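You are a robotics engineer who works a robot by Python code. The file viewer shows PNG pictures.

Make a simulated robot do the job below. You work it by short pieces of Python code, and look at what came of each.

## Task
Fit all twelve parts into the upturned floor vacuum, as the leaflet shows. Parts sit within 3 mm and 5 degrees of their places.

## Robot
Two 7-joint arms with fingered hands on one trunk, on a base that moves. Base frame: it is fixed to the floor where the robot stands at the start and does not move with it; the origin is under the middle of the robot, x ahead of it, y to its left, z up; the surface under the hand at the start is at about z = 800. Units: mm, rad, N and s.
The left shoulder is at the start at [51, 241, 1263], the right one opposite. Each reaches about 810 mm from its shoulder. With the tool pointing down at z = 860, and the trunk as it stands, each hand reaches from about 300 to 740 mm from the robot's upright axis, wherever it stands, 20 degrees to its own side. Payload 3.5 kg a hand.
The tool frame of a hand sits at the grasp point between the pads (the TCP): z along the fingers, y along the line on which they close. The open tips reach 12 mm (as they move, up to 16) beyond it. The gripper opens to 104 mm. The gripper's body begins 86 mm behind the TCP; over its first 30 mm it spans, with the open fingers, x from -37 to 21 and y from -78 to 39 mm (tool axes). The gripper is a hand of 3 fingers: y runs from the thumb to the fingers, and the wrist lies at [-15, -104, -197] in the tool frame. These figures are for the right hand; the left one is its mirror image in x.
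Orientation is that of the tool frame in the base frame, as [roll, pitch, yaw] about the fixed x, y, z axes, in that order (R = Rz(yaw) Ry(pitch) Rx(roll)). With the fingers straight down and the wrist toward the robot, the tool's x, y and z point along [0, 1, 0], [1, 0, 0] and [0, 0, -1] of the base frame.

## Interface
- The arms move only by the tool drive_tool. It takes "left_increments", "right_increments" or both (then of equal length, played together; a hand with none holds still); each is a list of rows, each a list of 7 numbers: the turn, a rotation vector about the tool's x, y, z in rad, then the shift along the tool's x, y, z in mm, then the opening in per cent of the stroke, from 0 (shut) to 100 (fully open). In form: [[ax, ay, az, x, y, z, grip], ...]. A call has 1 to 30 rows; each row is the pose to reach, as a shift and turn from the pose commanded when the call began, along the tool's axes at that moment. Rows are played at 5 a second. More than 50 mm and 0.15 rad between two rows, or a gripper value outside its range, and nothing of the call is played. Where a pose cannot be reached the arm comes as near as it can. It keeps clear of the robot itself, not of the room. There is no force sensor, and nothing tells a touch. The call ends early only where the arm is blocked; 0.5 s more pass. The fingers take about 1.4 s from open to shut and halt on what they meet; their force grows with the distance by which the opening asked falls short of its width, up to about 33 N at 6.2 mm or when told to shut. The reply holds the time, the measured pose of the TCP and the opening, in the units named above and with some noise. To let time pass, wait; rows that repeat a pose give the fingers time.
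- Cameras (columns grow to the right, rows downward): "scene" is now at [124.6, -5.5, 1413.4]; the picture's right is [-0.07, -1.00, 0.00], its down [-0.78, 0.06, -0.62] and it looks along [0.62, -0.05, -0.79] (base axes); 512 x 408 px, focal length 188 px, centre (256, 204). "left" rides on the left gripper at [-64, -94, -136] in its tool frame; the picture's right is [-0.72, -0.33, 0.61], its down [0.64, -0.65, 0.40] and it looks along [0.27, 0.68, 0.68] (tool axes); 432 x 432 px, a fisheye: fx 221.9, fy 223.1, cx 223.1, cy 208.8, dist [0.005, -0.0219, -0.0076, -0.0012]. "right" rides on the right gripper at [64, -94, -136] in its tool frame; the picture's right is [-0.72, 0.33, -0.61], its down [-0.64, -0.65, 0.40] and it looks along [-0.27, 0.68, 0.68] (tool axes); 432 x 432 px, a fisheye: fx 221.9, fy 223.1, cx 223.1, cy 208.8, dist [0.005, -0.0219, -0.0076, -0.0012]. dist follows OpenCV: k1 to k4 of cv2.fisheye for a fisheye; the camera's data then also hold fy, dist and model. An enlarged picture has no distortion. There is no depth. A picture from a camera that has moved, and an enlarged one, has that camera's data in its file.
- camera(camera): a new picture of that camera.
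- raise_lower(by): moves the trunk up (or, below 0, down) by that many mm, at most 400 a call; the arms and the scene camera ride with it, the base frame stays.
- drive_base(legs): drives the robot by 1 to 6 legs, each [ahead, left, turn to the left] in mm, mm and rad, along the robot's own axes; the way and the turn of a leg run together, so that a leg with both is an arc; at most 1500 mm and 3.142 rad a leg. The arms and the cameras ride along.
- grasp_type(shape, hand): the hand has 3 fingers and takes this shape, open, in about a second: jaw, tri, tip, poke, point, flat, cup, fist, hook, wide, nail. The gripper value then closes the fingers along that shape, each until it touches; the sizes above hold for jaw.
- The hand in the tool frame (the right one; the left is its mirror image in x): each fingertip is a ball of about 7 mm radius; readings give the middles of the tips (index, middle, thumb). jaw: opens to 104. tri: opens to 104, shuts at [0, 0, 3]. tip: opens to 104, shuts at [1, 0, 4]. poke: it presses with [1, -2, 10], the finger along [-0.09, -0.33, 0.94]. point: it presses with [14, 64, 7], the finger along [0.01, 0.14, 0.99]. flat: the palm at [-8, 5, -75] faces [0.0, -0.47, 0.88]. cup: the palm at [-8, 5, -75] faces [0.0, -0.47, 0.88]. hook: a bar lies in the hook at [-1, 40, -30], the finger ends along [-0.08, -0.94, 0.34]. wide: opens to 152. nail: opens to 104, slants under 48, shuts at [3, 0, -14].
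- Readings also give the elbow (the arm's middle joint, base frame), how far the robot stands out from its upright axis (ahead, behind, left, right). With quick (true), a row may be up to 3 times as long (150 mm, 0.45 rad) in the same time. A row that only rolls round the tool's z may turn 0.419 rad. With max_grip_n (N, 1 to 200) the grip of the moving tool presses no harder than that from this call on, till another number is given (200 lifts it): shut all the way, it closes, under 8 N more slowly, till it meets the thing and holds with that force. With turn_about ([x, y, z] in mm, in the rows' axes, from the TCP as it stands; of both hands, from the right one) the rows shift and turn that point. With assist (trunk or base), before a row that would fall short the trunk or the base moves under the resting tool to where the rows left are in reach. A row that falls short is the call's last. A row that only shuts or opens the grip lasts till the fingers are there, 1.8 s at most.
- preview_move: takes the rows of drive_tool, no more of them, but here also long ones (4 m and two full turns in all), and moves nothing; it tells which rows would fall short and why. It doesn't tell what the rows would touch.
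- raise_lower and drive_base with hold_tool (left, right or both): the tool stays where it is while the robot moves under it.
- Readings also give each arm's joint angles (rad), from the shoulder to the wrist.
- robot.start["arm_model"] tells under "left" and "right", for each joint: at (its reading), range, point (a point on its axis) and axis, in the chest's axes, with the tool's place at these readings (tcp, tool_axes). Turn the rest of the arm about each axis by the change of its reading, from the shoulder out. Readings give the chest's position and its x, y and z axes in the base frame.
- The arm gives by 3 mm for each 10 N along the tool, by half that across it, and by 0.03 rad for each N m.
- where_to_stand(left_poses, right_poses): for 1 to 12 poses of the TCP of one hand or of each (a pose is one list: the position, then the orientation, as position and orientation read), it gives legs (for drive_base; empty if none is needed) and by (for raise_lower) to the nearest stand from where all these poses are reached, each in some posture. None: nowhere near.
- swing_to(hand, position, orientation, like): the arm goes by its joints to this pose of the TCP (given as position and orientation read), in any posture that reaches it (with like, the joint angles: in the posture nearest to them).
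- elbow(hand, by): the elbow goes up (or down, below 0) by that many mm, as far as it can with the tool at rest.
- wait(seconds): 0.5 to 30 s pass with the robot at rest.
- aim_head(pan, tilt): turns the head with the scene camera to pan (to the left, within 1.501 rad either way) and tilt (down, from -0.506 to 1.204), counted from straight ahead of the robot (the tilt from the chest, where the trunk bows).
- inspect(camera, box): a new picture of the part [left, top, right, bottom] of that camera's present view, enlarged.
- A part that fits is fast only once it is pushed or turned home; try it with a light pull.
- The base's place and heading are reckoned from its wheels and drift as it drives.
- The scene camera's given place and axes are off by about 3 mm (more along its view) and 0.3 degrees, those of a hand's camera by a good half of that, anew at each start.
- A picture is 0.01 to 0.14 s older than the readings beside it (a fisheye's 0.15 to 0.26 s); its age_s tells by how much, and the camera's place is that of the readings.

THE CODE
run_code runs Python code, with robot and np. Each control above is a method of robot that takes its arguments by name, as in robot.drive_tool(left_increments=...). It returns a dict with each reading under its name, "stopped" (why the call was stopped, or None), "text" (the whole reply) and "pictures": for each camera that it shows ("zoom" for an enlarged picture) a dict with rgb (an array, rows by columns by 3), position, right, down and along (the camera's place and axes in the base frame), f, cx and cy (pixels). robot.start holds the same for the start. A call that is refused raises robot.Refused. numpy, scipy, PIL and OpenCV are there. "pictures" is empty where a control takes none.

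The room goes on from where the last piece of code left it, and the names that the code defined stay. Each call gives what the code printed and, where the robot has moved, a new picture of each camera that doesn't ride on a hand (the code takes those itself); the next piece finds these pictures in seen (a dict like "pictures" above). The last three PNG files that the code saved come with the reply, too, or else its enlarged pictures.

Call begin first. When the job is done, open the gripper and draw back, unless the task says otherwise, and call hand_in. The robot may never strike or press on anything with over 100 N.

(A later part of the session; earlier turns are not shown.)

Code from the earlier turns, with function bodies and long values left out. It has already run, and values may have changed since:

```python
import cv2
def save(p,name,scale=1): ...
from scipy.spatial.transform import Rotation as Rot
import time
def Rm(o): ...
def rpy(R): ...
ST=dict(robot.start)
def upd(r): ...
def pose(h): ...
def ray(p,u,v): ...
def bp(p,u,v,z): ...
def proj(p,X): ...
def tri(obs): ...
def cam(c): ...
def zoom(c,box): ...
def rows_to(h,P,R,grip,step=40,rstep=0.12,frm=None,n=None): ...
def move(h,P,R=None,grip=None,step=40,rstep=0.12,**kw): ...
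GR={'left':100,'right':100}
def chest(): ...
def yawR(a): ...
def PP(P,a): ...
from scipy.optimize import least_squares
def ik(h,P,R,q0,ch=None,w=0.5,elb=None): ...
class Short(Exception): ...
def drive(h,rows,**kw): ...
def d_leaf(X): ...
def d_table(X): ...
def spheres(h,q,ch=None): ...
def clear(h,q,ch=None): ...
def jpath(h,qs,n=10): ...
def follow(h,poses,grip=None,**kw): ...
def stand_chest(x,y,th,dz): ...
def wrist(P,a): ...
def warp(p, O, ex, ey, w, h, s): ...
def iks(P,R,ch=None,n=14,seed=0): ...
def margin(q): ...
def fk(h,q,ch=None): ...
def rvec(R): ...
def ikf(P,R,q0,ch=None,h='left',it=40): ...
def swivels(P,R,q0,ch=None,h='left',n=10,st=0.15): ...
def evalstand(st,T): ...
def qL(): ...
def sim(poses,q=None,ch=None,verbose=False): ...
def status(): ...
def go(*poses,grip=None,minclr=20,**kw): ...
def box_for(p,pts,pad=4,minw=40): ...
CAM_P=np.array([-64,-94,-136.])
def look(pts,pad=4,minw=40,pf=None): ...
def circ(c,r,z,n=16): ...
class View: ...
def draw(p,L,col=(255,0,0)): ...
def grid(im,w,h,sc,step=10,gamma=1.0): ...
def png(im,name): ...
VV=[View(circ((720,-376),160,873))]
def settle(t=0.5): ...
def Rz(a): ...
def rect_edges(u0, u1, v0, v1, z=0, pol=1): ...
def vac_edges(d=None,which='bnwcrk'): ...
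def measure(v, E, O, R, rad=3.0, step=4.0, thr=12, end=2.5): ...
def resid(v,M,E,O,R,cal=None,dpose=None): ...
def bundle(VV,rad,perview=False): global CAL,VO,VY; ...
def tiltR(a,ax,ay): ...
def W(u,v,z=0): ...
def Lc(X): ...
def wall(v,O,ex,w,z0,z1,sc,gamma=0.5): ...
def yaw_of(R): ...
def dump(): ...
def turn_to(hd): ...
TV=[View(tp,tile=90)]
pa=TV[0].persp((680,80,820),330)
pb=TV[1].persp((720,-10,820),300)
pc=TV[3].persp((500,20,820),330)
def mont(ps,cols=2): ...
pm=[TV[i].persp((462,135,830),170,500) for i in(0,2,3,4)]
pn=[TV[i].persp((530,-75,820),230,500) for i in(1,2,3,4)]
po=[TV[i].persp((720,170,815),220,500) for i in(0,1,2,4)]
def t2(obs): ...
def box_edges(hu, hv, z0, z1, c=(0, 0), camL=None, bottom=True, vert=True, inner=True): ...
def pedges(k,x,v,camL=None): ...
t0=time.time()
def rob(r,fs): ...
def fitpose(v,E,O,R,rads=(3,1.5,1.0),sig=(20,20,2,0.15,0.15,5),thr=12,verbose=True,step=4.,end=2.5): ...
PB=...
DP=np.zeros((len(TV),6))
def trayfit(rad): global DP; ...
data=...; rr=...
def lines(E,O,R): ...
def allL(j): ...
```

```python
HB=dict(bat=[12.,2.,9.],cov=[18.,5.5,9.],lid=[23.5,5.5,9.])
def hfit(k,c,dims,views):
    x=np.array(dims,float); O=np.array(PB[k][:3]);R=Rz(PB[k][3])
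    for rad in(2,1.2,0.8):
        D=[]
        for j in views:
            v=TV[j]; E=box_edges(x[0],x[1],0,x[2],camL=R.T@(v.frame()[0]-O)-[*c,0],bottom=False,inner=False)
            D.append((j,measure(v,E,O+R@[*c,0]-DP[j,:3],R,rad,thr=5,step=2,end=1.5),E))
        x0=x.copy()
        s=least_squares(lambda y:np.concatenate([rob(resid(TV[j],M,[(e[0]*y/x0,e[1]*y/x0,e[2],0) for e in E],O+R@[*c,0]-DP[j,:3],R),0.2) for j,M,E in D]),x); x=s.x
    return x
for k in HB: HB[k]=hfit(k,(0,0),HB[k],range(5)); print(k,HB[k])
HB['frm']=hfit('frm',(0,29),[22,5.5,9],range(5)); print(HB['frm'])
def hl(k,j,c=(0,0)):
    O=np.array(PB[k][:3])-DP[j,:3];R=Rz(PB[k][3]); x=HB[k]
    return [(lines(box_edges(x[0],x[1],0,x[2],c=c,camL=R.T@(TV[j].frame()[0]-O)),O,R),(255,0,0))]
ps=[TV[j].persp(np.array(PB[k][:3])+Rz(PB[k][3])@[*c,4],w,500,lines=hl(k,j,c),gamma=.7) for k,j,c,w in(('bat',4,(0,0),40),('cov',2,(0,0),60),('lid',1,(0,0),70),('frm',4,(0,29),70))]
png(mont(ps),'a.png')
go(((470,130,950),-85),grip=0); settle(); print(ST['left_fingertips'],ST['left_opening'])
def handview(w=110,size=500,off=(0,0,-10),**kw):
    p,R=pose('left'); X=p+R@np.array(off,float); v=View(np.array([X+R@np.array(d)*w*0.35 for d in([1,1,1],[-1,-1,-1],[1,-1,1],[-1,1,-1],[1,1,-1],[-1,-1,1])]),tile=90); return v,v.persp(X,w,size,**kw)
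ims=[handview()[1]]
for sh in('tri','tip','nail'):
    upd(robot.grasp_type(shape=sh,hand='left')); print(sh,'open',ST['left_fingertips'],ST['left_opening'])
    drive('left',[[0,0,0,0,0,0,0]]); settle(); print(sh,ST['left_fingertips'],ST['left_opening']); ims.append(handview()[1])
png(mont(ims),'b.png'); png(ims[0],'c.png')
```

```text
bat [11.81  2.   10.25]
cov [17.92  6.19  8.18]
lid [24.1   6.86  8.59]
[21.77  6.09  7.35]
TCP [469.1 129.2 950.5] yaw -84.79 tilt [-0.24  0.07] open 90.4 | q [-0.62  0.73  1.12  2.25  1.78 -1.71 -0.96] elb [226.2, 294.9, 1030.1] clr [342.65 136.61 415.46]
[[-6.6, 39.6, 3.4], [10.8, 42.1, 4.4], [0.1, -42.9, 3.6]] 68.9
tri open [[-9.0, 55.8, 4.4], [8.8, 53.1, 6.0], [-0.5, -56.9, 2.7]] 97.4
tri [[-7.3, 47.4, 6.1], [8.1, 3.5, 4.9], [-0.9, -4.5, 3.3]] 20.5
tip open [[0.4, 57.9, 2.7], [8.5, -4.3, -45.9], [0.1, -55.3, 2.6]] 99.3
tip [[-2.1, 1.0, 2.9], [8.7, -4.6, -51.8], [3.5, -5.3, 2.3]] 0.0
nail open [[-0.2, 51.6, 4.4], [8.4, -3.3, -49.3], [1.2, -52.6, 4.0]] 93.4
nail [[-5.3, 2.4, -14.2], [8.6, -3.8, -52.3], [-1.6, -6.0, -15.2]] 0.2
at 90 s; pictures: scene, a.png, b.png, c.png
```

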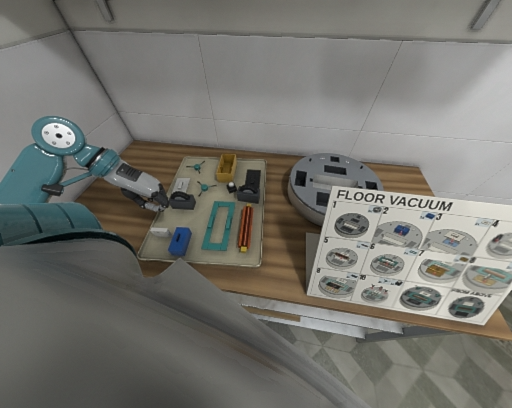

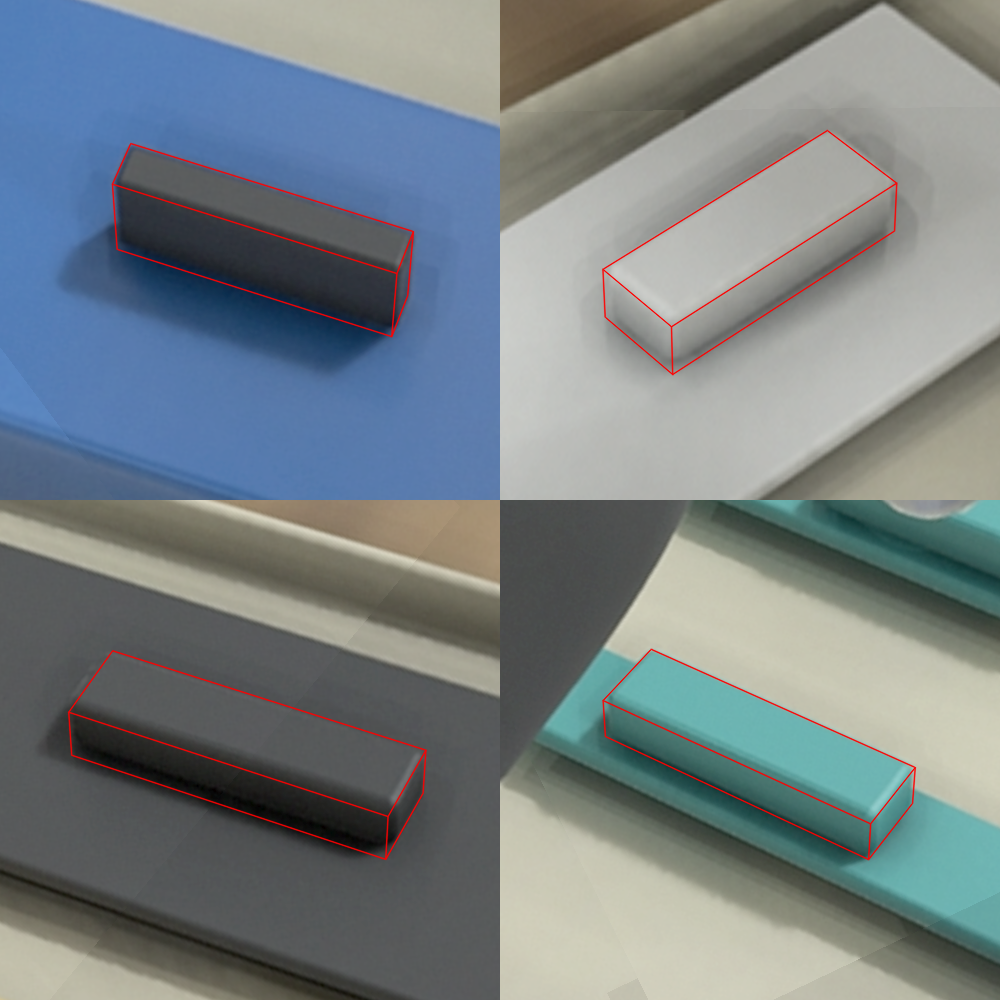

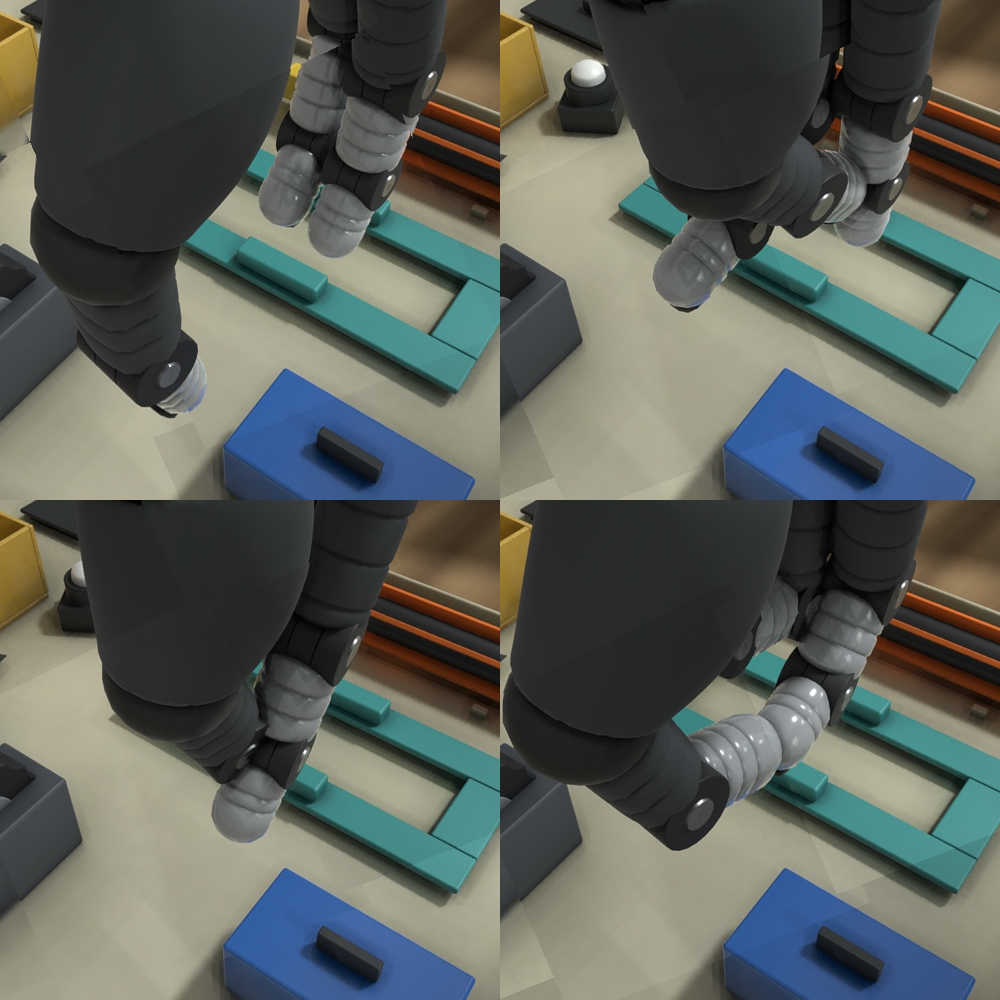

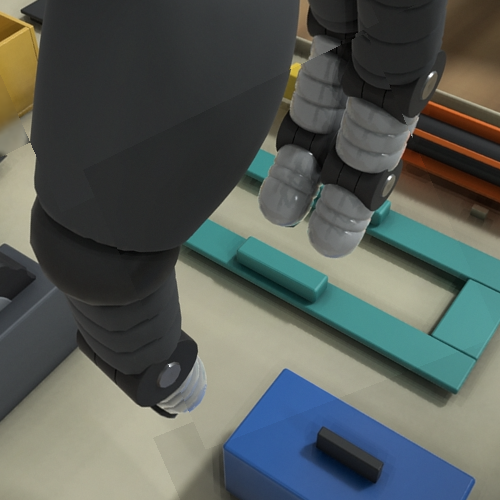

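```python
def grip(g,wait=0.5,**kw):
    GR['left']=g; drive('left',[[0,0,0,0,0,0,g]],**kw)
    if wait: settle(wait)
    print('grip',g,'open',ST['left_opening'],ST['left_fingertips'])
def sceneview(X,w,size=500,tile=60,**kw):
    v=View(None,camname='scene'); d=np.array([[1,1,1],[-1,-1,-1],[1,-1,1],[-1,1,-1],[1,1,-1],[-1,-1,1]])*w*0.35
    v.add(np.array(X)+d,tile=84); return v,v.persp(X,w,size,**kw)
def sideplane(w=110,sc=4.5):
    p,R=pose('left'); v=View(None,camname='scene'); v.add(np.array([p+R@[0,a,b] for a in(-w/2,w/2) for b in(20,20-w)]),84)
    a,b=np.meshgrid((np.arange(int(w*sc))+.5)/sc-w/2,(np.arange(int(w*sc))+.5)/sc-w+20)
    im=v.sample(p+a[...,None]*R[:,1]+b[...,None]*R[:,2]); im=(255*(im/255)**0.7).astype('uint8')
    for t in range(-50,51,10): cv2.line(im,(int((t+w/2)*sc),im.shape[0]-8),(int((t+w/2)*sc),im.shape[0]),(255,0,0),1)
    for t in range(-80,21,10): cv2.line(im,(0,int((t+w-20)*sc)),(8 if t else 30,int((t+w-20)*sc)),(255,0,0),1)
    return im
upd(robot.grasp_type(shape='jaw',hand='left')); GR['left']=100
go(((560,0,1080),-65),grip=100)
ims=[]
for g in(15,4): grip(g); ims.append(sideplane())
upd(robot.grasp_type(shape='tip',hand='left')); grip(8); ims.append(sideplane())
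upd(robot.grasp_type(shape='nail',hand='left')); grip(12); ims.append(sideplane())
upd(robot.grasp_type(shape='jaw',hand='left')); GR['left']=100
png(mont(ims),'a.png')
```

```text
TCP [ 558.9    1.1 1081.2] yaw -64.96 tilt [ 0.09 -0.06] open 97.6 | q [-0.38  1.4   0.97  2.28  1.79 -1.36 -0.06] elb [382.5, 307.2, 1157.7] clr [229.93 268.25 348.54]
grip 15 open 15.1 [[-5.5, 14.5, 4.7], [11.3, 14.6, 4.1], [-0.1, -16.7, 2.4]]
grip 4 open 4.0 [[-5.1, 9.7, 4.1], [11.3, 9.4, 5.0], [0.4, -10.4, 3.4]]
grip 8 open 8.6 [[-0.5, 11.2, 3.6], [9.1, -3.5, -47.0], [0.4, -12.0, 3.3]]
grip 12 open 13.0 [[-2.9, 12.6, -14.1], [8.7, -4.1, -47.6], [-3.7, -14.3, -15.0]]
at 109 s; pictures: scene, a.png
```

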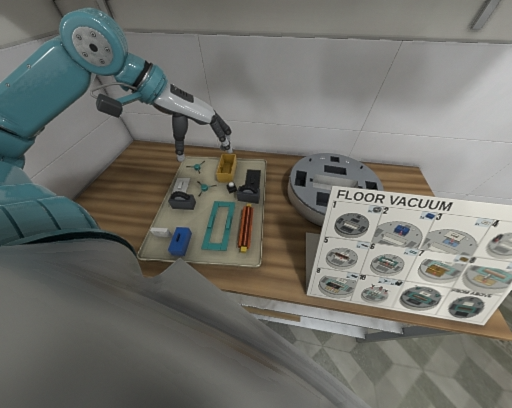

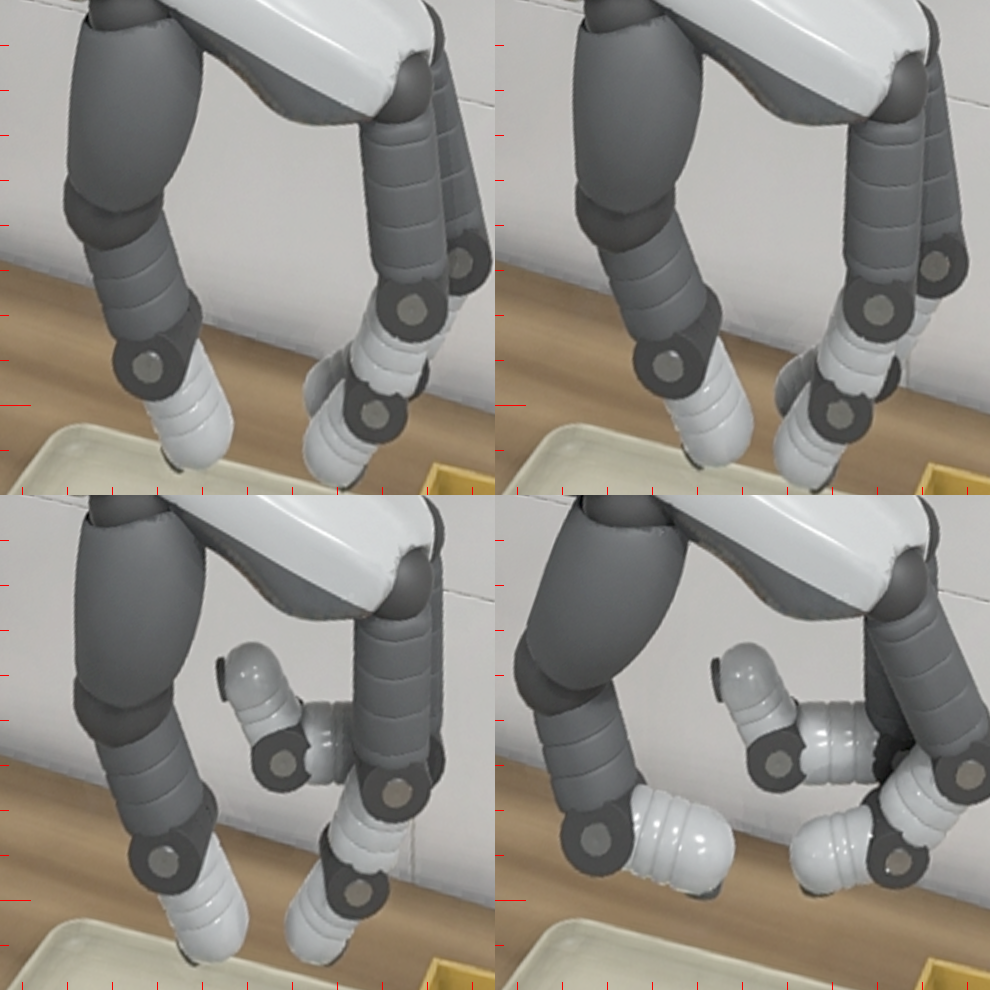

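```python
def fine(P,R,tol=0.3,rtol=0.12,n=4,quiet=False):
    P=np.array(P,float); R=yawR(R) if np.isscalar(R) else R
    for i in range(n):
        p,Ra=pose('left'); e=P-p; er=np.degrees(rvec(R@Ra.T))
        if np.linalg.norm(e)<tol and np.linalg.norm(er)<rtol: break
        drive('left',rows_to('left',P,R,GR['left'],step=15,rstep=0.06)); settle()
    p,Ra=pose('left')
    if not quiet: print('fine',i,'err',p-P,np.degrees(rvec(Ra@R.T)))
def corners(k,O,R,pad=3):
    x=PB[k]; return np.array([O+R@[a*(x[4]+pad),b*(x[5]+pad),z] for a in(-1,1) for b in(-1,1) for z in(10,-x[6])])
def part_edges(k,v,O,R):
    camL=R.T@(v.frame()[0]-O); E=pedges(k,PB[k],v,camL)[0]
    if k in HB:
        for c in([(0,29),(0,-29)] if k=='frm' else [(0,0)]): E=E+box_edges(HB[k][0],HB[k][1],0,HB[k][2],c=c,camL=camL,bottom=False,inner=False,vert=False)
    return E
def locate(k,O,R,v=None,rads=(3,1.5,1),sig=(10,10,0.5,0.1,0.1,5),w=None,thr=7,extra=()):
    if v is None: v=View(corners(k,O,R),tile=90)
    O,R=fitpose(v,part_edges(k,v,O,R),O,R,rads=rads,sig=sig,thr=thr,step=3)
    p=v.persp(O+R@[0,0,-PB[k][6]/3],w or 2.9*max(PB[k][4:6]),900,lines=[(lines(part_edges(k,v,O,R),O,R),(255,0,0))]+list(extra),gamma=0.8)
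    print(k,'at',O,'yaw',round(yaw_of(R),2),'tilt',np.degrees(R[:2,2])); return v,O,R,p
O=np.array(PB['bat'][:3]);R=Rz(PB['bat'][3]); a=PB['bat'][3]-90
G=O+[0,0,12.3]-3*yawR(a)[:,0]
go((G+[0,0,90],a),grip=100); grip(22)
go((G+[0,0,30],a)); fine(G+[0,0,30],a)
v,O,R,p=locate('bat',O,R); png(p,'a.png')
```

```text
TCP [450.6 101.2 941.6] yaw -85.24 tilt [-0.05 -0.04] open 97.0 | q [-0.65  0.7   1.09  2.38  1.76 -1.65 -0.9 ] elb [213.6, 287.4, 1025.3] clr [314.07 128.83 434.6 ]
grip 22 open 21.8 [[-5.6, 17.9, 4.1], [10.8, 18.5, 3.9], [-0.4, -18.9, 2.5]]
TCP [450.1 101.1 883.7] yaw -84.73 tilt [0.16 0.11] open 21.8 | q [-0.67  0.61  0.92  2.32  1.59 -1.56 -1.05] elb [191.6, 278.5, 1013.8] clr [317.02  69.42 439.06]
fine 3 err [-0.46 -0.19  0.37] [ 0.09  0.07 -0.11]
fit d [ 3.54  6.31 -0.05] rot [  0.    0.  -12.6] n 12 inl 6 med 0.212
bat at [456.89 107.97 839.98] yaw -7.51 tilt [ 0. -0.]
at 118 s; pictures: scene, a.png
```

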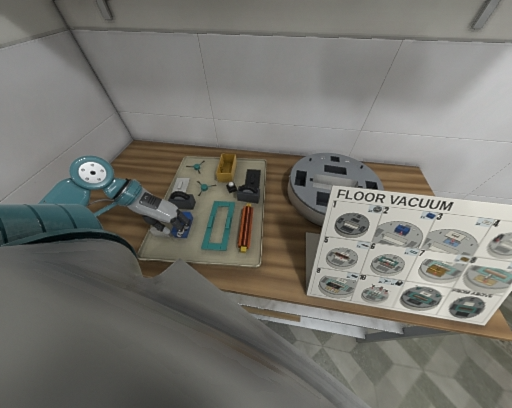

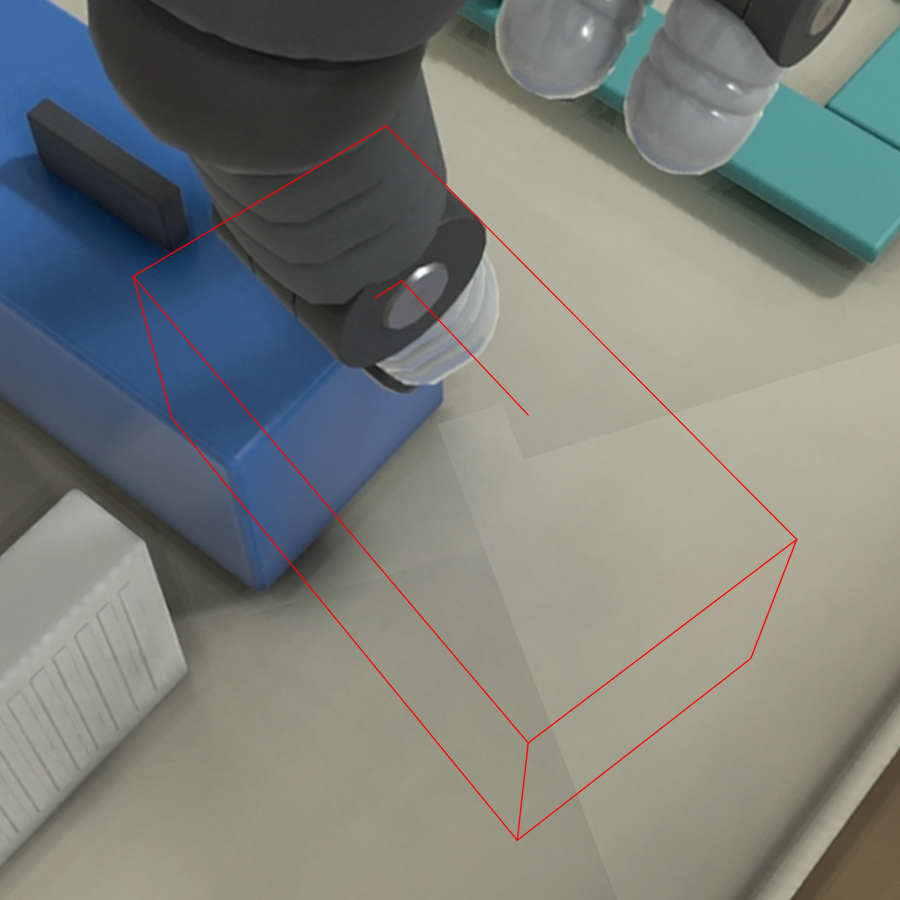

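```python
status(); print(ST['robot x, y, heading'],ST['chest position'],v.f['position'],v.f['age_s'],pose('left')[0]+pose('left')[1]@CAM_P)
def allL0(): return [(lines(box_edges(PB[k][4],PB[k][5],-PB[k][6],0,camL=np.array([-300,-300,500])),np.array(PB[k][:3]),Rz(PB[k][3])),(255,0,0)) for k in PB]
vs,ps_=sceneview((560,70,820),450,1000,lines=allL0()); png(ps_,'a.png')
save(cam('left'),'b.png',2)
```

```text
TCP [449.9 101.2 882.7] yaw -85.02 tilt [-0.07  0.09] open 21.8 | q [-0.66  0.61  0.92  2.32  1.59 -1.56 -1.04] elb [197.1, 277.0, 1012.8] clr [315.66  69.72 437.7 ]
[89.4, -149.4, -0.443] [131.5, -173.2, 1191.1] [ 379.7  188.2 1018.1] 0.205 [ 378.13  189.08 1018.91]
at 118 s; pictures: a.png, b.png
```

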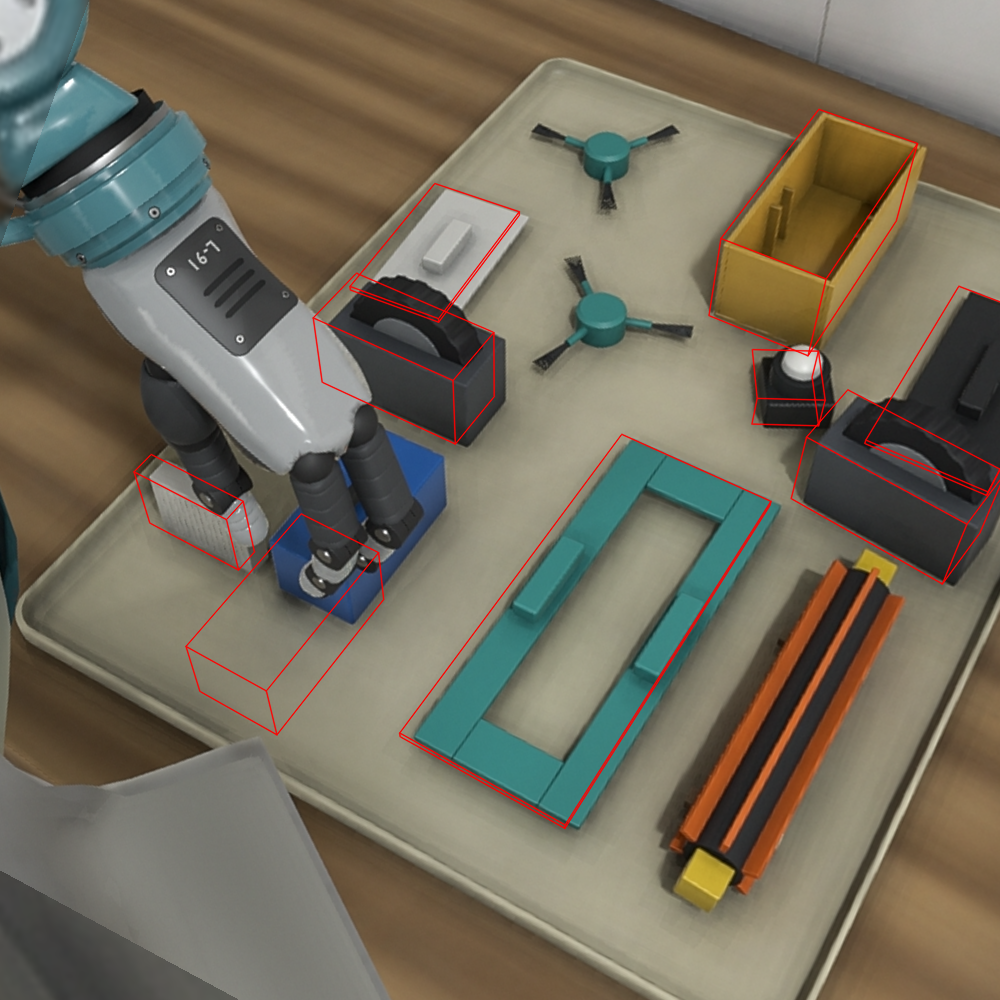

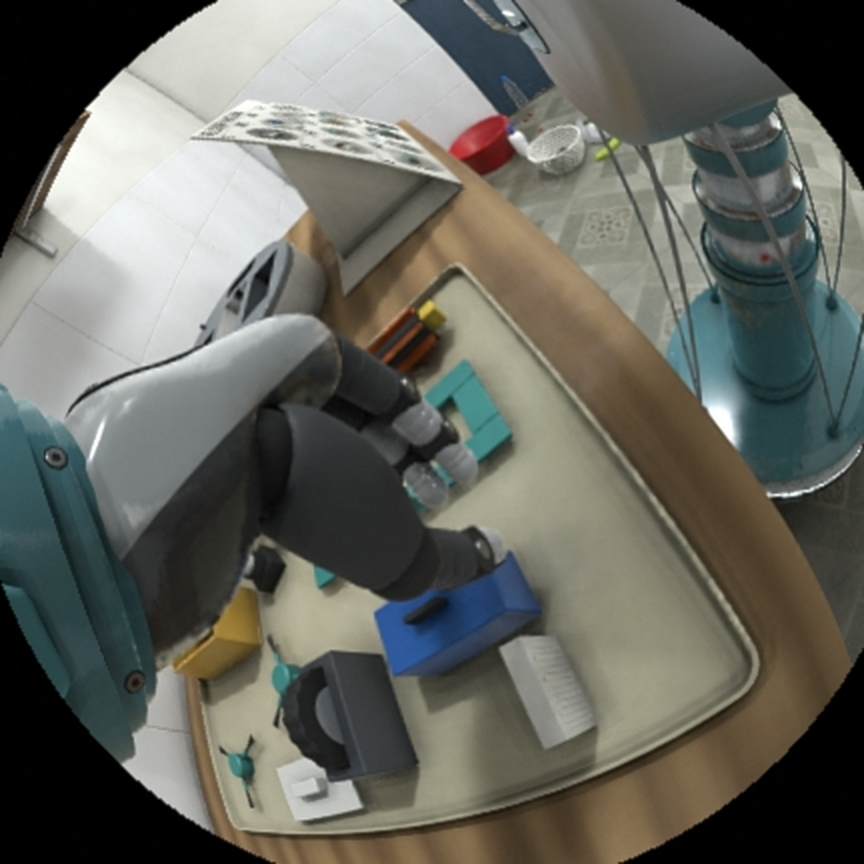

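```python
c1=bp(p,232,467,840); c2=bp(p,262,592,805.2); c3=bp(p,443,400,805.2); h1=bp(p,37,107,850.2); h2=bp(p,171,195,850.2); print(c1,c2,c3,h1,h2)
O=np.array([*(h1+h2)[:2]/2,840.0]); yw=np.degrees(np.arctan2(*(h1-h2)[1::-1])); print(O,yw)
go((pose('left')[0]+[0,0,40],a)); settle()
v,O,R,p=locate('bat',O,Rz(yw),w=200); png(p,'a.png')
```

```text
[468.93 132.45 840.  ] [468.91 132.16 805.2 ] [472.88  93.13 805.2 ] [520.49 117.79 850.2 ] [497.7  115.16 850.2 ]
[509.09 116.47 840.  ] 6.584149289956535
TCP [450.5 102.2 922.9] yaw -84.9 tilt [0.05 0.1 ] open 21.8 | q [-0.66  0.67  1.03  2.37  1.7  -1.62 -0.95] elb [203.4, 283.7, 1023.3] clr [314.76 109.75 436.03]
fit d [ 0.76 -1.86 -0.81] rot [-0.06  0.05 -1.  ] n 150 inl 101 med 0.237
bat at [509.85 114.61 839.19] yaw 5.59 tilt [0.05 0.06]
at 119 s; pictures: scene, a.png
```

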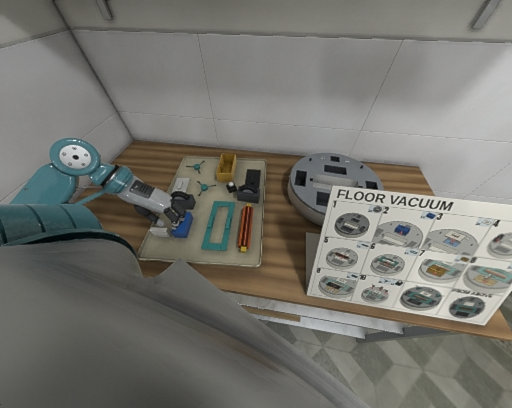

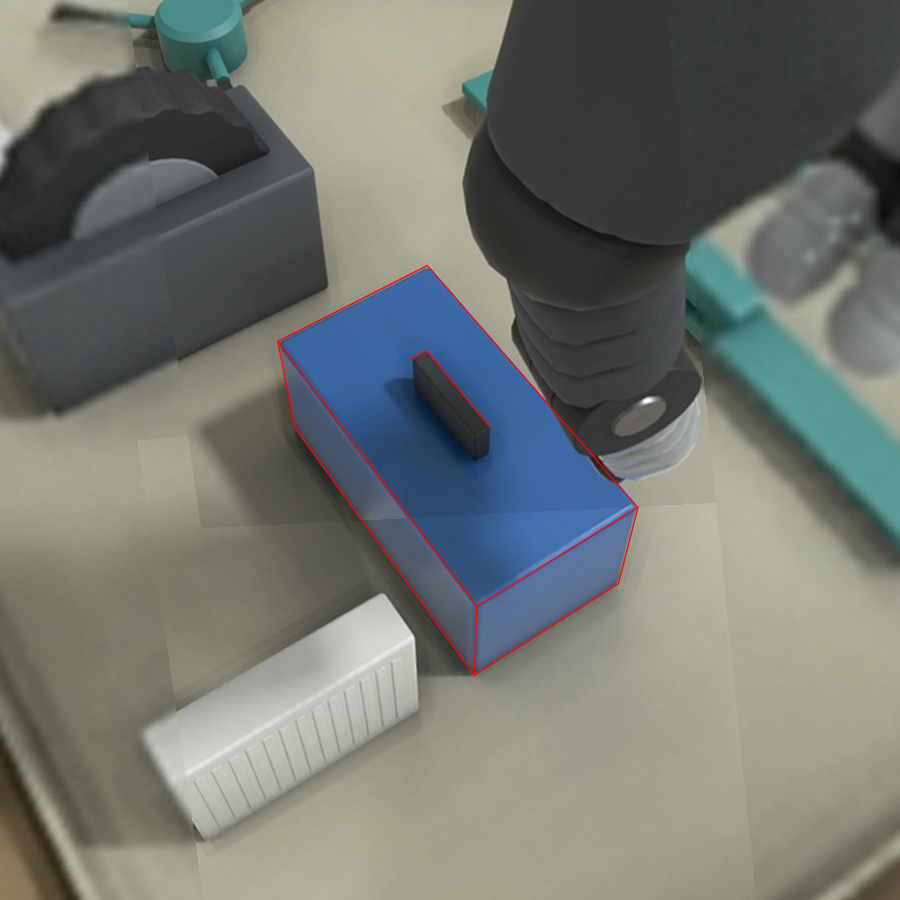

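```python
def settle(t=0.8): upd(robot.wait(seconds=t))
a=yaw_of(R)-90; G=O+[0,0,12.5]-3*yawR(a)[:,0]
go((G+[0,0,50],a)); go((G+[0,0,14],a)); fine(G+[0,0,14],a)
v,O,R,p=locate('bat',O,R,w=120); png(p,'a.png')
def inhand(O,R,v=None):
    p,Rt=pose('left') if v is None else v.tcp
    return Rt.T@(O-p),Rt.T@R
print(inhand(O,R)[0])
```

```text
TCP [508.  113.6 902.7] yaw -84.1 tilt [ 0.17 -0.02] open 21.8 | q [-0.56  0.8   0.89  2.14  1.66 -1.56 -1.01] elb [249.4, 291.4, 1027.1] clr [336.22  88.9  381.62]
TCP [506.3 114.  865.5] yaw -84.61 tilt [0.29 0.  ] open 21.8 | q [-0.55  0.76  0.8   2.09  1.59 -1.5  -1.1 ] elb [241.8, 288.6, 1015.1] clr [340.32  52.63 383.39]
fine 3 err [ 1.24 -0.62 -1.79] [0.02 0.17 0.31]
fit d [ 0.29  0.76 -0.72] rot [ 0.06 -0.04  0.44] n 141 inl 110 med 0.094
bat at [510.13 115.37 838.47] yaw 6.02 tilt [0.01 0.  ]
[ 2.27 -1.43 25.43]
at 126 s; pictures: scene, a.png
```

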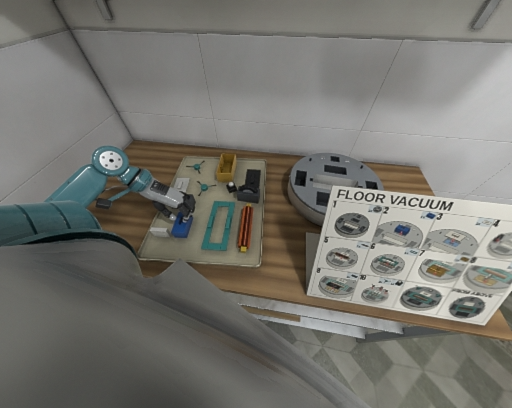

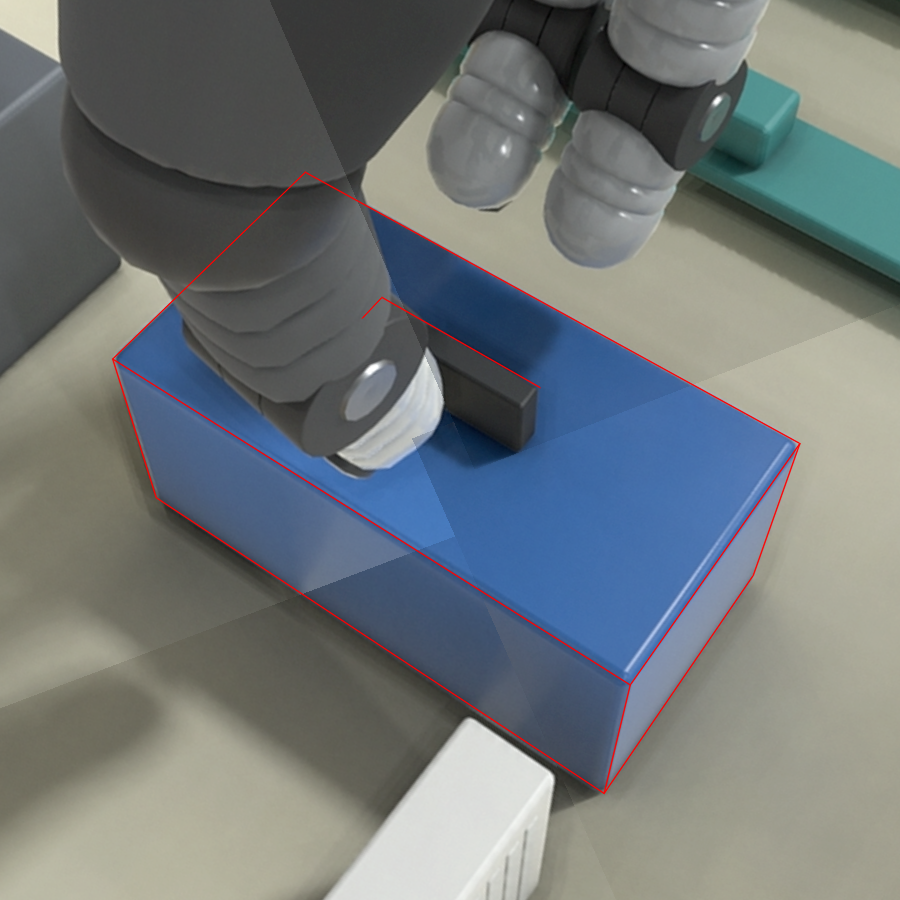

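```python
def rel(dx=0,dy=0,dz=0,rx=0,ry=0,rz=0,n=1,wait=0.8,**kw):
    drive('left',[[np.radians(rx)*i/n,np.radians(ry)*i/n,np.radians(rz)*i/n,dx*i/n,dy*i/n,dz*i/n,GR['left']] for i in range(1,n+1)],**kw)
    if wait: settle(wait)
rel(dz=-15)
p0,Ra0=pose('left')
def rep(tag):
    p,R=pose('left'); print(tag,Ra0.T@(p-p0),np.degrees(rvec(Ra0.T@R)),np.array(ST['left_joint angles']).round(3).tolist(),ST['chest position'])
for i in range(3): settle(1); rep('wait')
for i in range(2): rel(); rep('zero')
for i in range(4): rel(dx=0.5); rep('x+.5')
for i in range(4): rel(dx=-0.5); rep('x-.5')
for i in range(4): rel(dy=0.5); rep('y+.5')
for i in range(4): rel(dy=-0.5); rep('y-.5')
for i in range(3): rel(dz=1); rep('z+1')
for i in range(3): rel(dz=-1); rep('z-1')
```

```text
wait [0.  0.  0.1] [-0.   -0.   -0.11] [-0.553, 0.773, 0.831, 2.11, 1.614, -1.524, -1.059] [131.5, -173.2, 1191.1]
wait [0.  0.  0.1] [-0.   -0.   -0.11] [-0.553, 0.773, 0.831, 2.11, 1.614, -1.524, -1.059] [131.5, -173.2, 1191.1]
wait [0. 0. 0.] [-0.   -0.   -0.11] [-0.553, 0.773, 0.831, 2.11, 1.614, -1.524, -1.059] [131.5, -173.2, 1191.1]
zero [0.  0.  0.1] [-0.   -0.   -0.11] [-0.553, 0.773, 0.831, 2.11, 1.614, -1.524, -1.059] [131.5, -173.2, 1191.1]
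zero [0.  0.  0.1] [-0.   -0.   -0.11] [-0.553, 0.773, 0.831, 2.11, 1.614, -1.524, -1.059] [131.5, -173.2, 1191.1]
x+.5 [0.58 0.26 0.2 ] [0. 0. 0.] [-0.55, 0.775, 0.829, 2.107, 1.614, -1.522, -1.061] [131.5, -173.2, 1191.1]
x+.5 [0.48 0.25 0.3 ] [-0.   -0.   -0.11] [-0.55, 0.775, 0.829, 2.107, 1.614, -1.522, -1.061] [131.5, -173.2, 1191.1]
x+.5 [0.58 0.26 0.3 ] [-0.   -0.   -0.11] [-0.55, 0.775, 0.829, 2.107, 1.614, -1.522, -1.061] [131.5, -173.2, 1191.1]
x+.5 [ 1.59  0.16 -0.  ] [0. 0. 0.] [-0.548, 0.778, 0.827, 2.103, 1.616, -1.522, -1.061] [131.5, -173.2, 1191.1]
x-.5 [1.49 0.15 0.1 ] [-0.   -0.   -0.11] [-0.548, 0.778, 0.827, 2.103, 1.616, -1.522, -1.061] [131.5, -173.2, 1191.1]
x-.5 [ 1.68 -0.63  1.1 ] [-0.   -0.   -0.11] [-0.552, 0.773, 0.831, 2.105, 1.616, -1.524, -1.063] [131.5, -173.2, 1191.1]
x-.5 [ 1.68 -0.63  1.  ] [0. 0. 0.] [-0.552, 0.775, 0.831, 2.105, 1.616, -1.524, -1.063] [131.5, -173.2, 1191.1]
x-.5 [ 1.02 -0.2  -0.5 ] [-0.   -0.   -0.11] [-0.555, 0.771, 0.833, 2.108, 1.616, -1.525, -1.063] [131.5, -173.2, 1191.1]
y+.5 [0.36 1.44 1.5 ] [0. 0. 0.] [-0.553, 0.773, 0.831, 2.11, 1.614, -1.524, -1.059] [131.5, -173.2, 1191.1]
y+.5 [0.36 1.44 1.5 ] [-0.   -0.   -0.11] [-0.553, 0.771, 0.831, 2.11, 1.614, -1.524, -1.059] [131.5, -173.2, 1191.1]
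y+.5 [1.81 2.   0.69] [0. 0. 0.] [-0.552, 0.773, 0.827, 2.112, 1.613, -1.522, -1.058] [131.5, -173.2, 1191.1]
y+.5 [1.81 2.   0.69] [-0.   -0.   -0.11] [-0.552, 0.773, 0.827, 2.112, 1.613, -1.522, -1.058] [131.5, -173.2, 1191.1]
y-.5 [1.81 2.   0.69] [-0.   -0.   -0.11] [-0.552, 0.773, 0.827, 2.112, 1.613, -1.522, -1.058] [131.5, -173.2, 1191.1]
y-.5 [-0.14  0.49  2.5 ] [-0.   -0.   -0.11] [-0.553, 0.771, 0.831, 2.11, 1.614, -1.524, -1.059] [131.5, -173.2, 1191.1]
y-.5 [-0.14  0.49  2.5 ] [-0.   -0.   -0.11] [-0.553, 0.771, 0.831, 2.11, 1.614, -1.524, -1.059] [131.5, -173.2, 1191.1]
y-.5 [ 0.61 -1.04  0.9 ] [-0.   -0.   -0.11] [-0.555, 0.771, 0.833, 2.108, 1.616, -1.525, -1.063] [131.5, -173.2, 1191.1]
z+1 [ 1.7  -0.83  2.2 ] [-0.   -0.   -0.11] [-0.553, 0.77, 0.831, 2.107, 1.614, -1.524, -1.065] [131.5, -173.2, 1191.1]
z+1 [ 0.95 -0.4   2.  ] [-0.   -0.   -0.11] [-0.553, 0.77, 0.827, 2.105, 1.613, -1.522, -1.068] [131.5, -173.2, 1191.1]
z+1 [ 0.04 -0.3   3.4 ] [-0.   -0.   -0.11] [-0.553, 0.768, 0.826, 2.105, 1.611, -1.52, -1.07] [131.5, -173.2, 1191.1]
z-1 [ 0.26 -0.47  4.2 ] [0. 0. 0.] [-0.553, 0.77, 0.827, 2.105, 1.613, -1.522, -1.068] [131.5, -173.2, 1191.1]
z-1 [ 1.03 -0.19  1.7 ] [0. 0. 0.] [-0.553, 0.77, 0.831, 2.107, 1.614, -1.524, -1.065] [131.5, -173.2, 1191.1]
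z-1 [-0.28 -0.13  1.6 ] [0. 0. 0.] [-0.553, 0.771, 0.833, 2.108, 1.616, -1.525, -1.063] [131.5, -173.2, 1191.1]
at 159 s; pictures: scene
```

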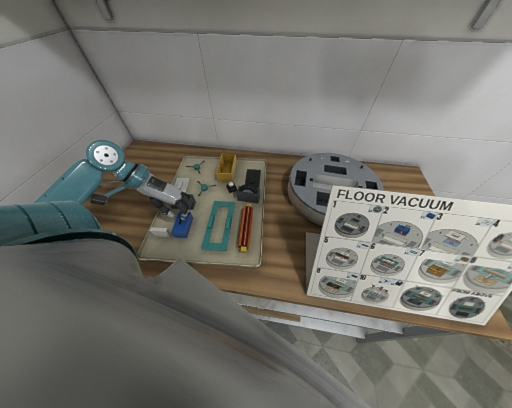

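```python
A=[]
for w in VV+TV+[v]:
    p,Rt=w.tcp; A.append(np.concatenate([Rt.T@(w.o0-p),np.degrees(rvec(Rt.T@w.B0))]))
A=np.array(A); print(A); print(A.mean(0),A.std(0))
def true_rel(O,R):
    w=View(corners('bat',O,R),tile=150)
    O2,R2=fitpose(w,part_edges('bat',w,O,R),O,R,rads=(2.5,1.2),sig=(10,10,3,0.02,0.02,5),thr=7,step=3,verbose=False)
    o,B=w.frame(); return o-O2,o,yaw_of(R2),pose('left')[0]
r0=true_rel(O,R)
for d in [(0,0,0)]+[(0.5,0,0)]*3+[(-0.5,0,0)]*3+[(0,0.5,0)]*3+[(0,-0.5,0)]*3+[(0,0,1)]*2+[(0,0,-1)]*2:
    rel(*d); r1=true_rel(O,R); print(d,'vision',Ra0.T@(r1[0]-r0[0]),'camread',Ra0.T@(r1[1]-r0[1]),'tcpread',Ra0.T@(r1[3]-r0[3]),round(r1[2],2))
```

```text
[[ -62.93  -92.56 -134.5   -38.82  -47.92 -134.14]
 [ -64.59  -92.35 -135.6   -38.87  -47.83 -134.4 ]
 [ -62.72  -93.81 -136.28  -38.83  -47.94 -134.37]
 [ -63.14  -94.19 -135.04  -38.9   -48.03 -134.44]
 [ -63.74  -93.57 -135.84  -38.81  -48.07 -134.39]
 [ -62.4   -94.97 -135.35  -38.87  -47.97 -134.21]
 [ -63.76  -92.61 -135.64  -39.1   -47.97 -134.43]
 [ -62.36  -93.36 -134.9   -38.86  -48.05 -134.43]
 [ -63.6   -92.1  -135.94  -38.95  -47.88 -134.38]
 [ -63.3   -91.48 -135.94  -38.84  -47.93 -134.44]
 [ -63.01  -94.17 -136.18  -38.94  -47.74 -134.22]
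 [ -63.02  -92.63 -135.46  -38.8   -47.98 -134.4 ]
 [ -62.2   -95.03 -135.25  -38.85  -47.94 -134.38]
 [ -63.32  -93.61 -136.6   -38.83  -48.04 -134.17]
 [ -63.38  -94.05 -135.85  -38.82  -48.07 -134.47]]
[ -63.17  -93.37 -135.63  -38.87  -47.96 -134.35] [0.6  1.01 0.54 0.08 0.09 0.11]
(0, 0, 0) vision [-0.08 -0.06 -0.09] camread [-0.  0. -0.] tcpread [0. 0. 0.] 6.07
(0.5, 0, 0) vision [-0.06 -0.07 -0.1 ] camread [-0.  0.  0.] tcpread [0. 0. 0.] 6.07
(0.5, 0, 0) vision [ 0.95 -0.19 -0.2 ] camread [-1.37  1.57  1.3 ] tcpread [ 1.31 -0.07 -0.7 ] 6.09
(0.5, 0, 0) vision [1.44 0.44 0.03] camread [-0.92  2.12  1.4 ] tcpread [ 1.94  0.7  -0.51] 5.99
(-0.5, 0, 0) vision [ 1.45  0.43 -0.02] camread [-0.92  2.12  1.4 ] tcpread [ 1.94  0.7  -0.51] 6.0
(-0.5, 0, 0) vision [0.41 0.39 0.12] camread [-0.53  1.26  1.1 ] tcpread [ 1.26  0.43 -1.1 ] 5.95
(-0.5, 0, 0) vision [0.44 0.39 0.09] camread [-0.53  1.26  1.1 ] tcpread [ 1.36  0.44 -1.1 ] 5.95
(0, 0.5, 0) vision [0.41 0.38 0.07] camread [-0.53  1.26  1.1 ] tcpread [ 1.36  0.44 -1.1 ] 5.97
(0, 0.5, 0) vision [0.4  0.34 0.04] camread [-0.53  1.26  1.1 ] tcpread [ 1.36  0.44 -1.1 ] 5.97
(0, 0.5, 0) vision [0.26 1.45 0.09] camread [-1.52  2.06  0.  ] tcpread [ 0.44  1.55 -0.6 ] 6.01
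(0, -0.5, 0) vision [0.26 1.46 0.17] camread [-1.51  1.96  0.  ] tcpread [ 0.44  1.55 -0.5 ] 6.02
(0, -0.5, 0) vision [0.5  0.35 1.1 ] camread [-2.09  1.8   1.7 ] tcpread [ 0.92  0.8  -0.4 ] 6.0
(0, -0.5, 0) vision [0.14 0.47 0.15] camread [-0.89  0.81  0.1 ] tcpread [ 1.72 -1.03  0.1 ] 5.98
(0, 0, 1) vision [-0.07  0.49  1.15] camread [-0.88  0.81  1.  ] tcpread [1.57 0.36 0.4 ] 6.09
(0, 0, 1) vision [0.42 0.4  2.18] camread [-0.9   1.02  2.1 ] tcpread [1.41 0.05 1.8 ] 5.98
(0, 0, -1) vision [0.26 0.75 1.1 ] camread [-1.66  1.54  1.11] tcpread [ 0.95 -0.4   0.2 ] 5.97
(0, 0, -1) vision [0.15 0.62 0.03] camread [-1.    1.91  1.  ] tcpread [ 0.52 -0.15 -0.5 ] 6.02
at 179 s; pictures: scene, 485_zoom.png, 489_zoom.png, 493_zoom.png
```

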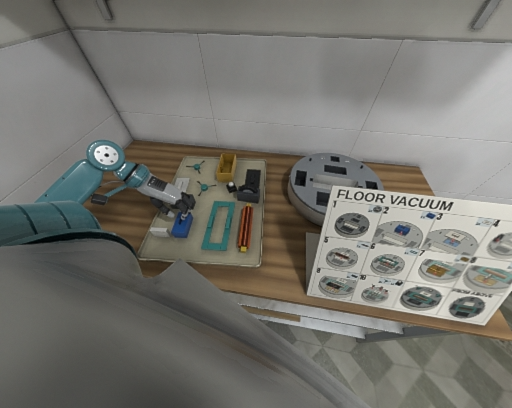

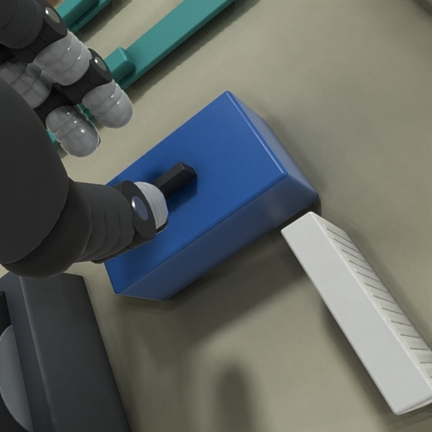

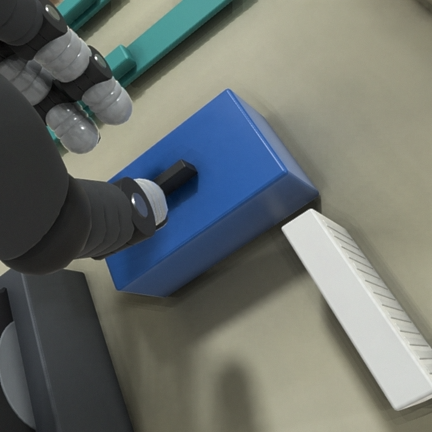

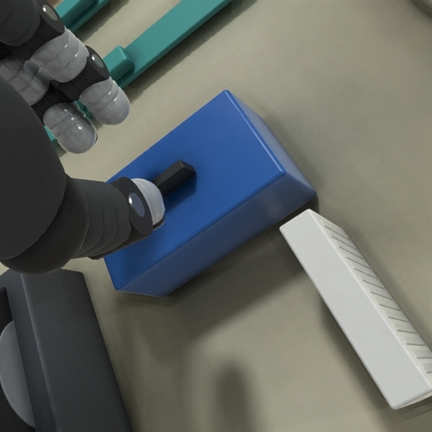

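```python
MP=A[:,:3].mean(0); MR=Rot.from_rotvec(np.radians(A[:,3:])).mean().as_matrix()
def vtool(v):
    Rt=v.B0@MR.T; return v.o0-Rt@MP,Rt
def inhand(O,R,v):
    p,Rt=vtool(v); return Rt.T@(O-p),Rt.T@R
def relto(v,P,R,n=None,step=8,wait=0.8,**kw):
    # move so that the tool, as seen in view v, comes to (P,R) of that view's frame
    p,Rt=vtool(v); d=Rt.T@(np.array(P)-p); r=np.degrees(rvec(Rt.T@R))
    if n is None: n=int(max(1,np.ceil(np.linalg.norm(d)/step),np.ceil(np.linalg.norm(r)/3)))
    print('rel',d,r); rel(*d,*r,n=n,wait=wait,**kw)
v,O,R,p=locate('bat',O,R,w=120,sig=(10,10,2,0.05,0.05,5)); print(inhand(O,R,v)[0])
a=yaw_of(R)-90; G=O+[0,0,12.3]-3*yawR(a)[:,0]
relto(v,G,yawR(a))
v,O,R,p=locate('bat',O,R,w=120,sig=(10,10,2,0.05,0.05,5)); print(inhand(O,R,v)[0]); png(p,'a.png'); print(ST['left_fingertips'])
```

```text
fit d [ 0.35 -0.01 -0.26] rot [ 0.02 -0.01 -0.15] n 145 inl 115 med 0.122
bat at [510.49 115.36 838.21] yaw 5.88 tilt [-0.   -0.02]
[ 2.69 -0.42 40.86]
rel [-0.35 -0.43 28.57] [-0.06  0.19  0.05]
fit d [-0.62  0.14  0.36] rot [ 0.02 -0.01  0.15] n 136 inl 103 med 0.135
bat at [509.87 115.49 838.57] yaw 6.03 tilt [-0.01 -0.04]
[ 3.7  -0.38 13.57]
[[-5.6, 17.9, 4.1], [10.8, 18.5, 3.9], [-0.4, -18.9, 2.5]]
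at 181 s; pictures: scene, a.png
```

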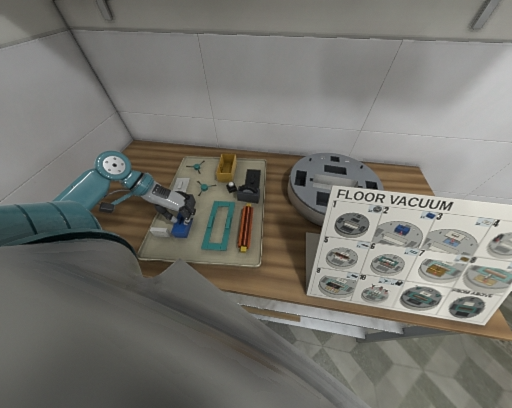

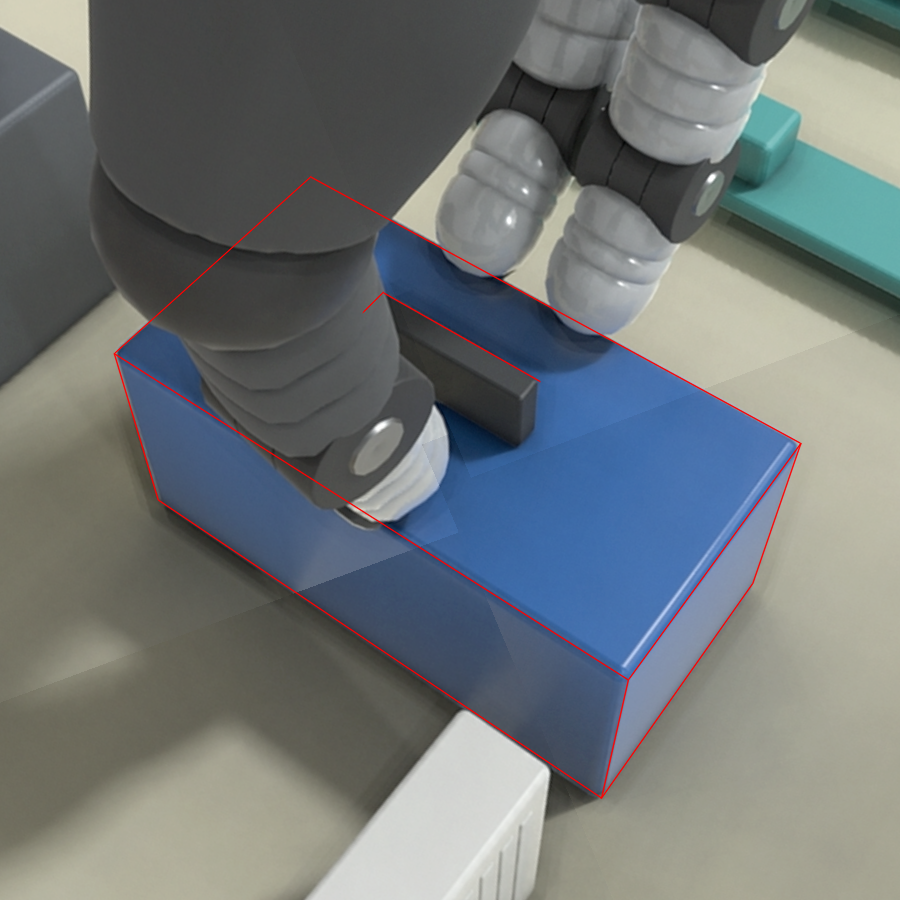

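```python
print(pose('left')[0])
rel(dx=0.5,dz=0.5)
grip(10); grip(0,max_grip_n=22,wait=1)
FREE=(5,5,3,3,3,5)
v,O,R,p=locate('bat',O,R,w=120,sig=FREE); png(p,'a.png')
def showin(O,R,v):
    t,Rr=inhand(O,R,v); print('in hand',t,'z-axis',np.degrees(Rr[:2,2]),'x-axis yaw',round(yaw_of(Rr),2)); return t,Rr
showin(O,R,v)
rel(dz=-10,n=3)
v,O,R,p=locate('bat',O+[0,0,10],R,w=120,sig=FREE); png(p,'b.png'); H=showin(O,R,v); print(ST['left_opening'],ST['left_fingertips'])
```

```text
[505.8 114.3 852.5]
grip 10 open 11.5 [[-5.7, 7.2, 2.7], [10.7, 8.3, 0.5], [-1.3, -5.9, -0.3]]
grip 0 open 6.0 [[-7.8, 6.2, 3.0], [9.9, 6.7, 2.4], [-0.4, -6.3, -0.1]]
fit d [ 0.08 -2.24  0.68] rot [ 1.   -0.55 -1.18] n 126 inl 107 med 0.125
bat at [509.95 113.25 839.24] yaw 4.84 tilt [-0.57 -1.03]
in hand [ 2.63  2.79 13.37] z-axis [-0.34  0.93] x-axis yaw 1.11
fit d [ 2.08 -1.14 -2.58] rot [-0.28 -0.    2.48] n 134 inl 111 med 0.09
bat at [512.04 112.11 846.66] yaw 7.32 tilt [-0.53 -0.77]
in hand [ 3.06  2.52 13.89] z-axis [-0.34  0.75] x-axis yaw -1.48
5.7 [[-6.6, 6.4, 2.2], [11.2, 7.9, 2.3], [-0.4, -6.3, -0.1]]
at 187 s; pictures: scene, a.png, b.png
```

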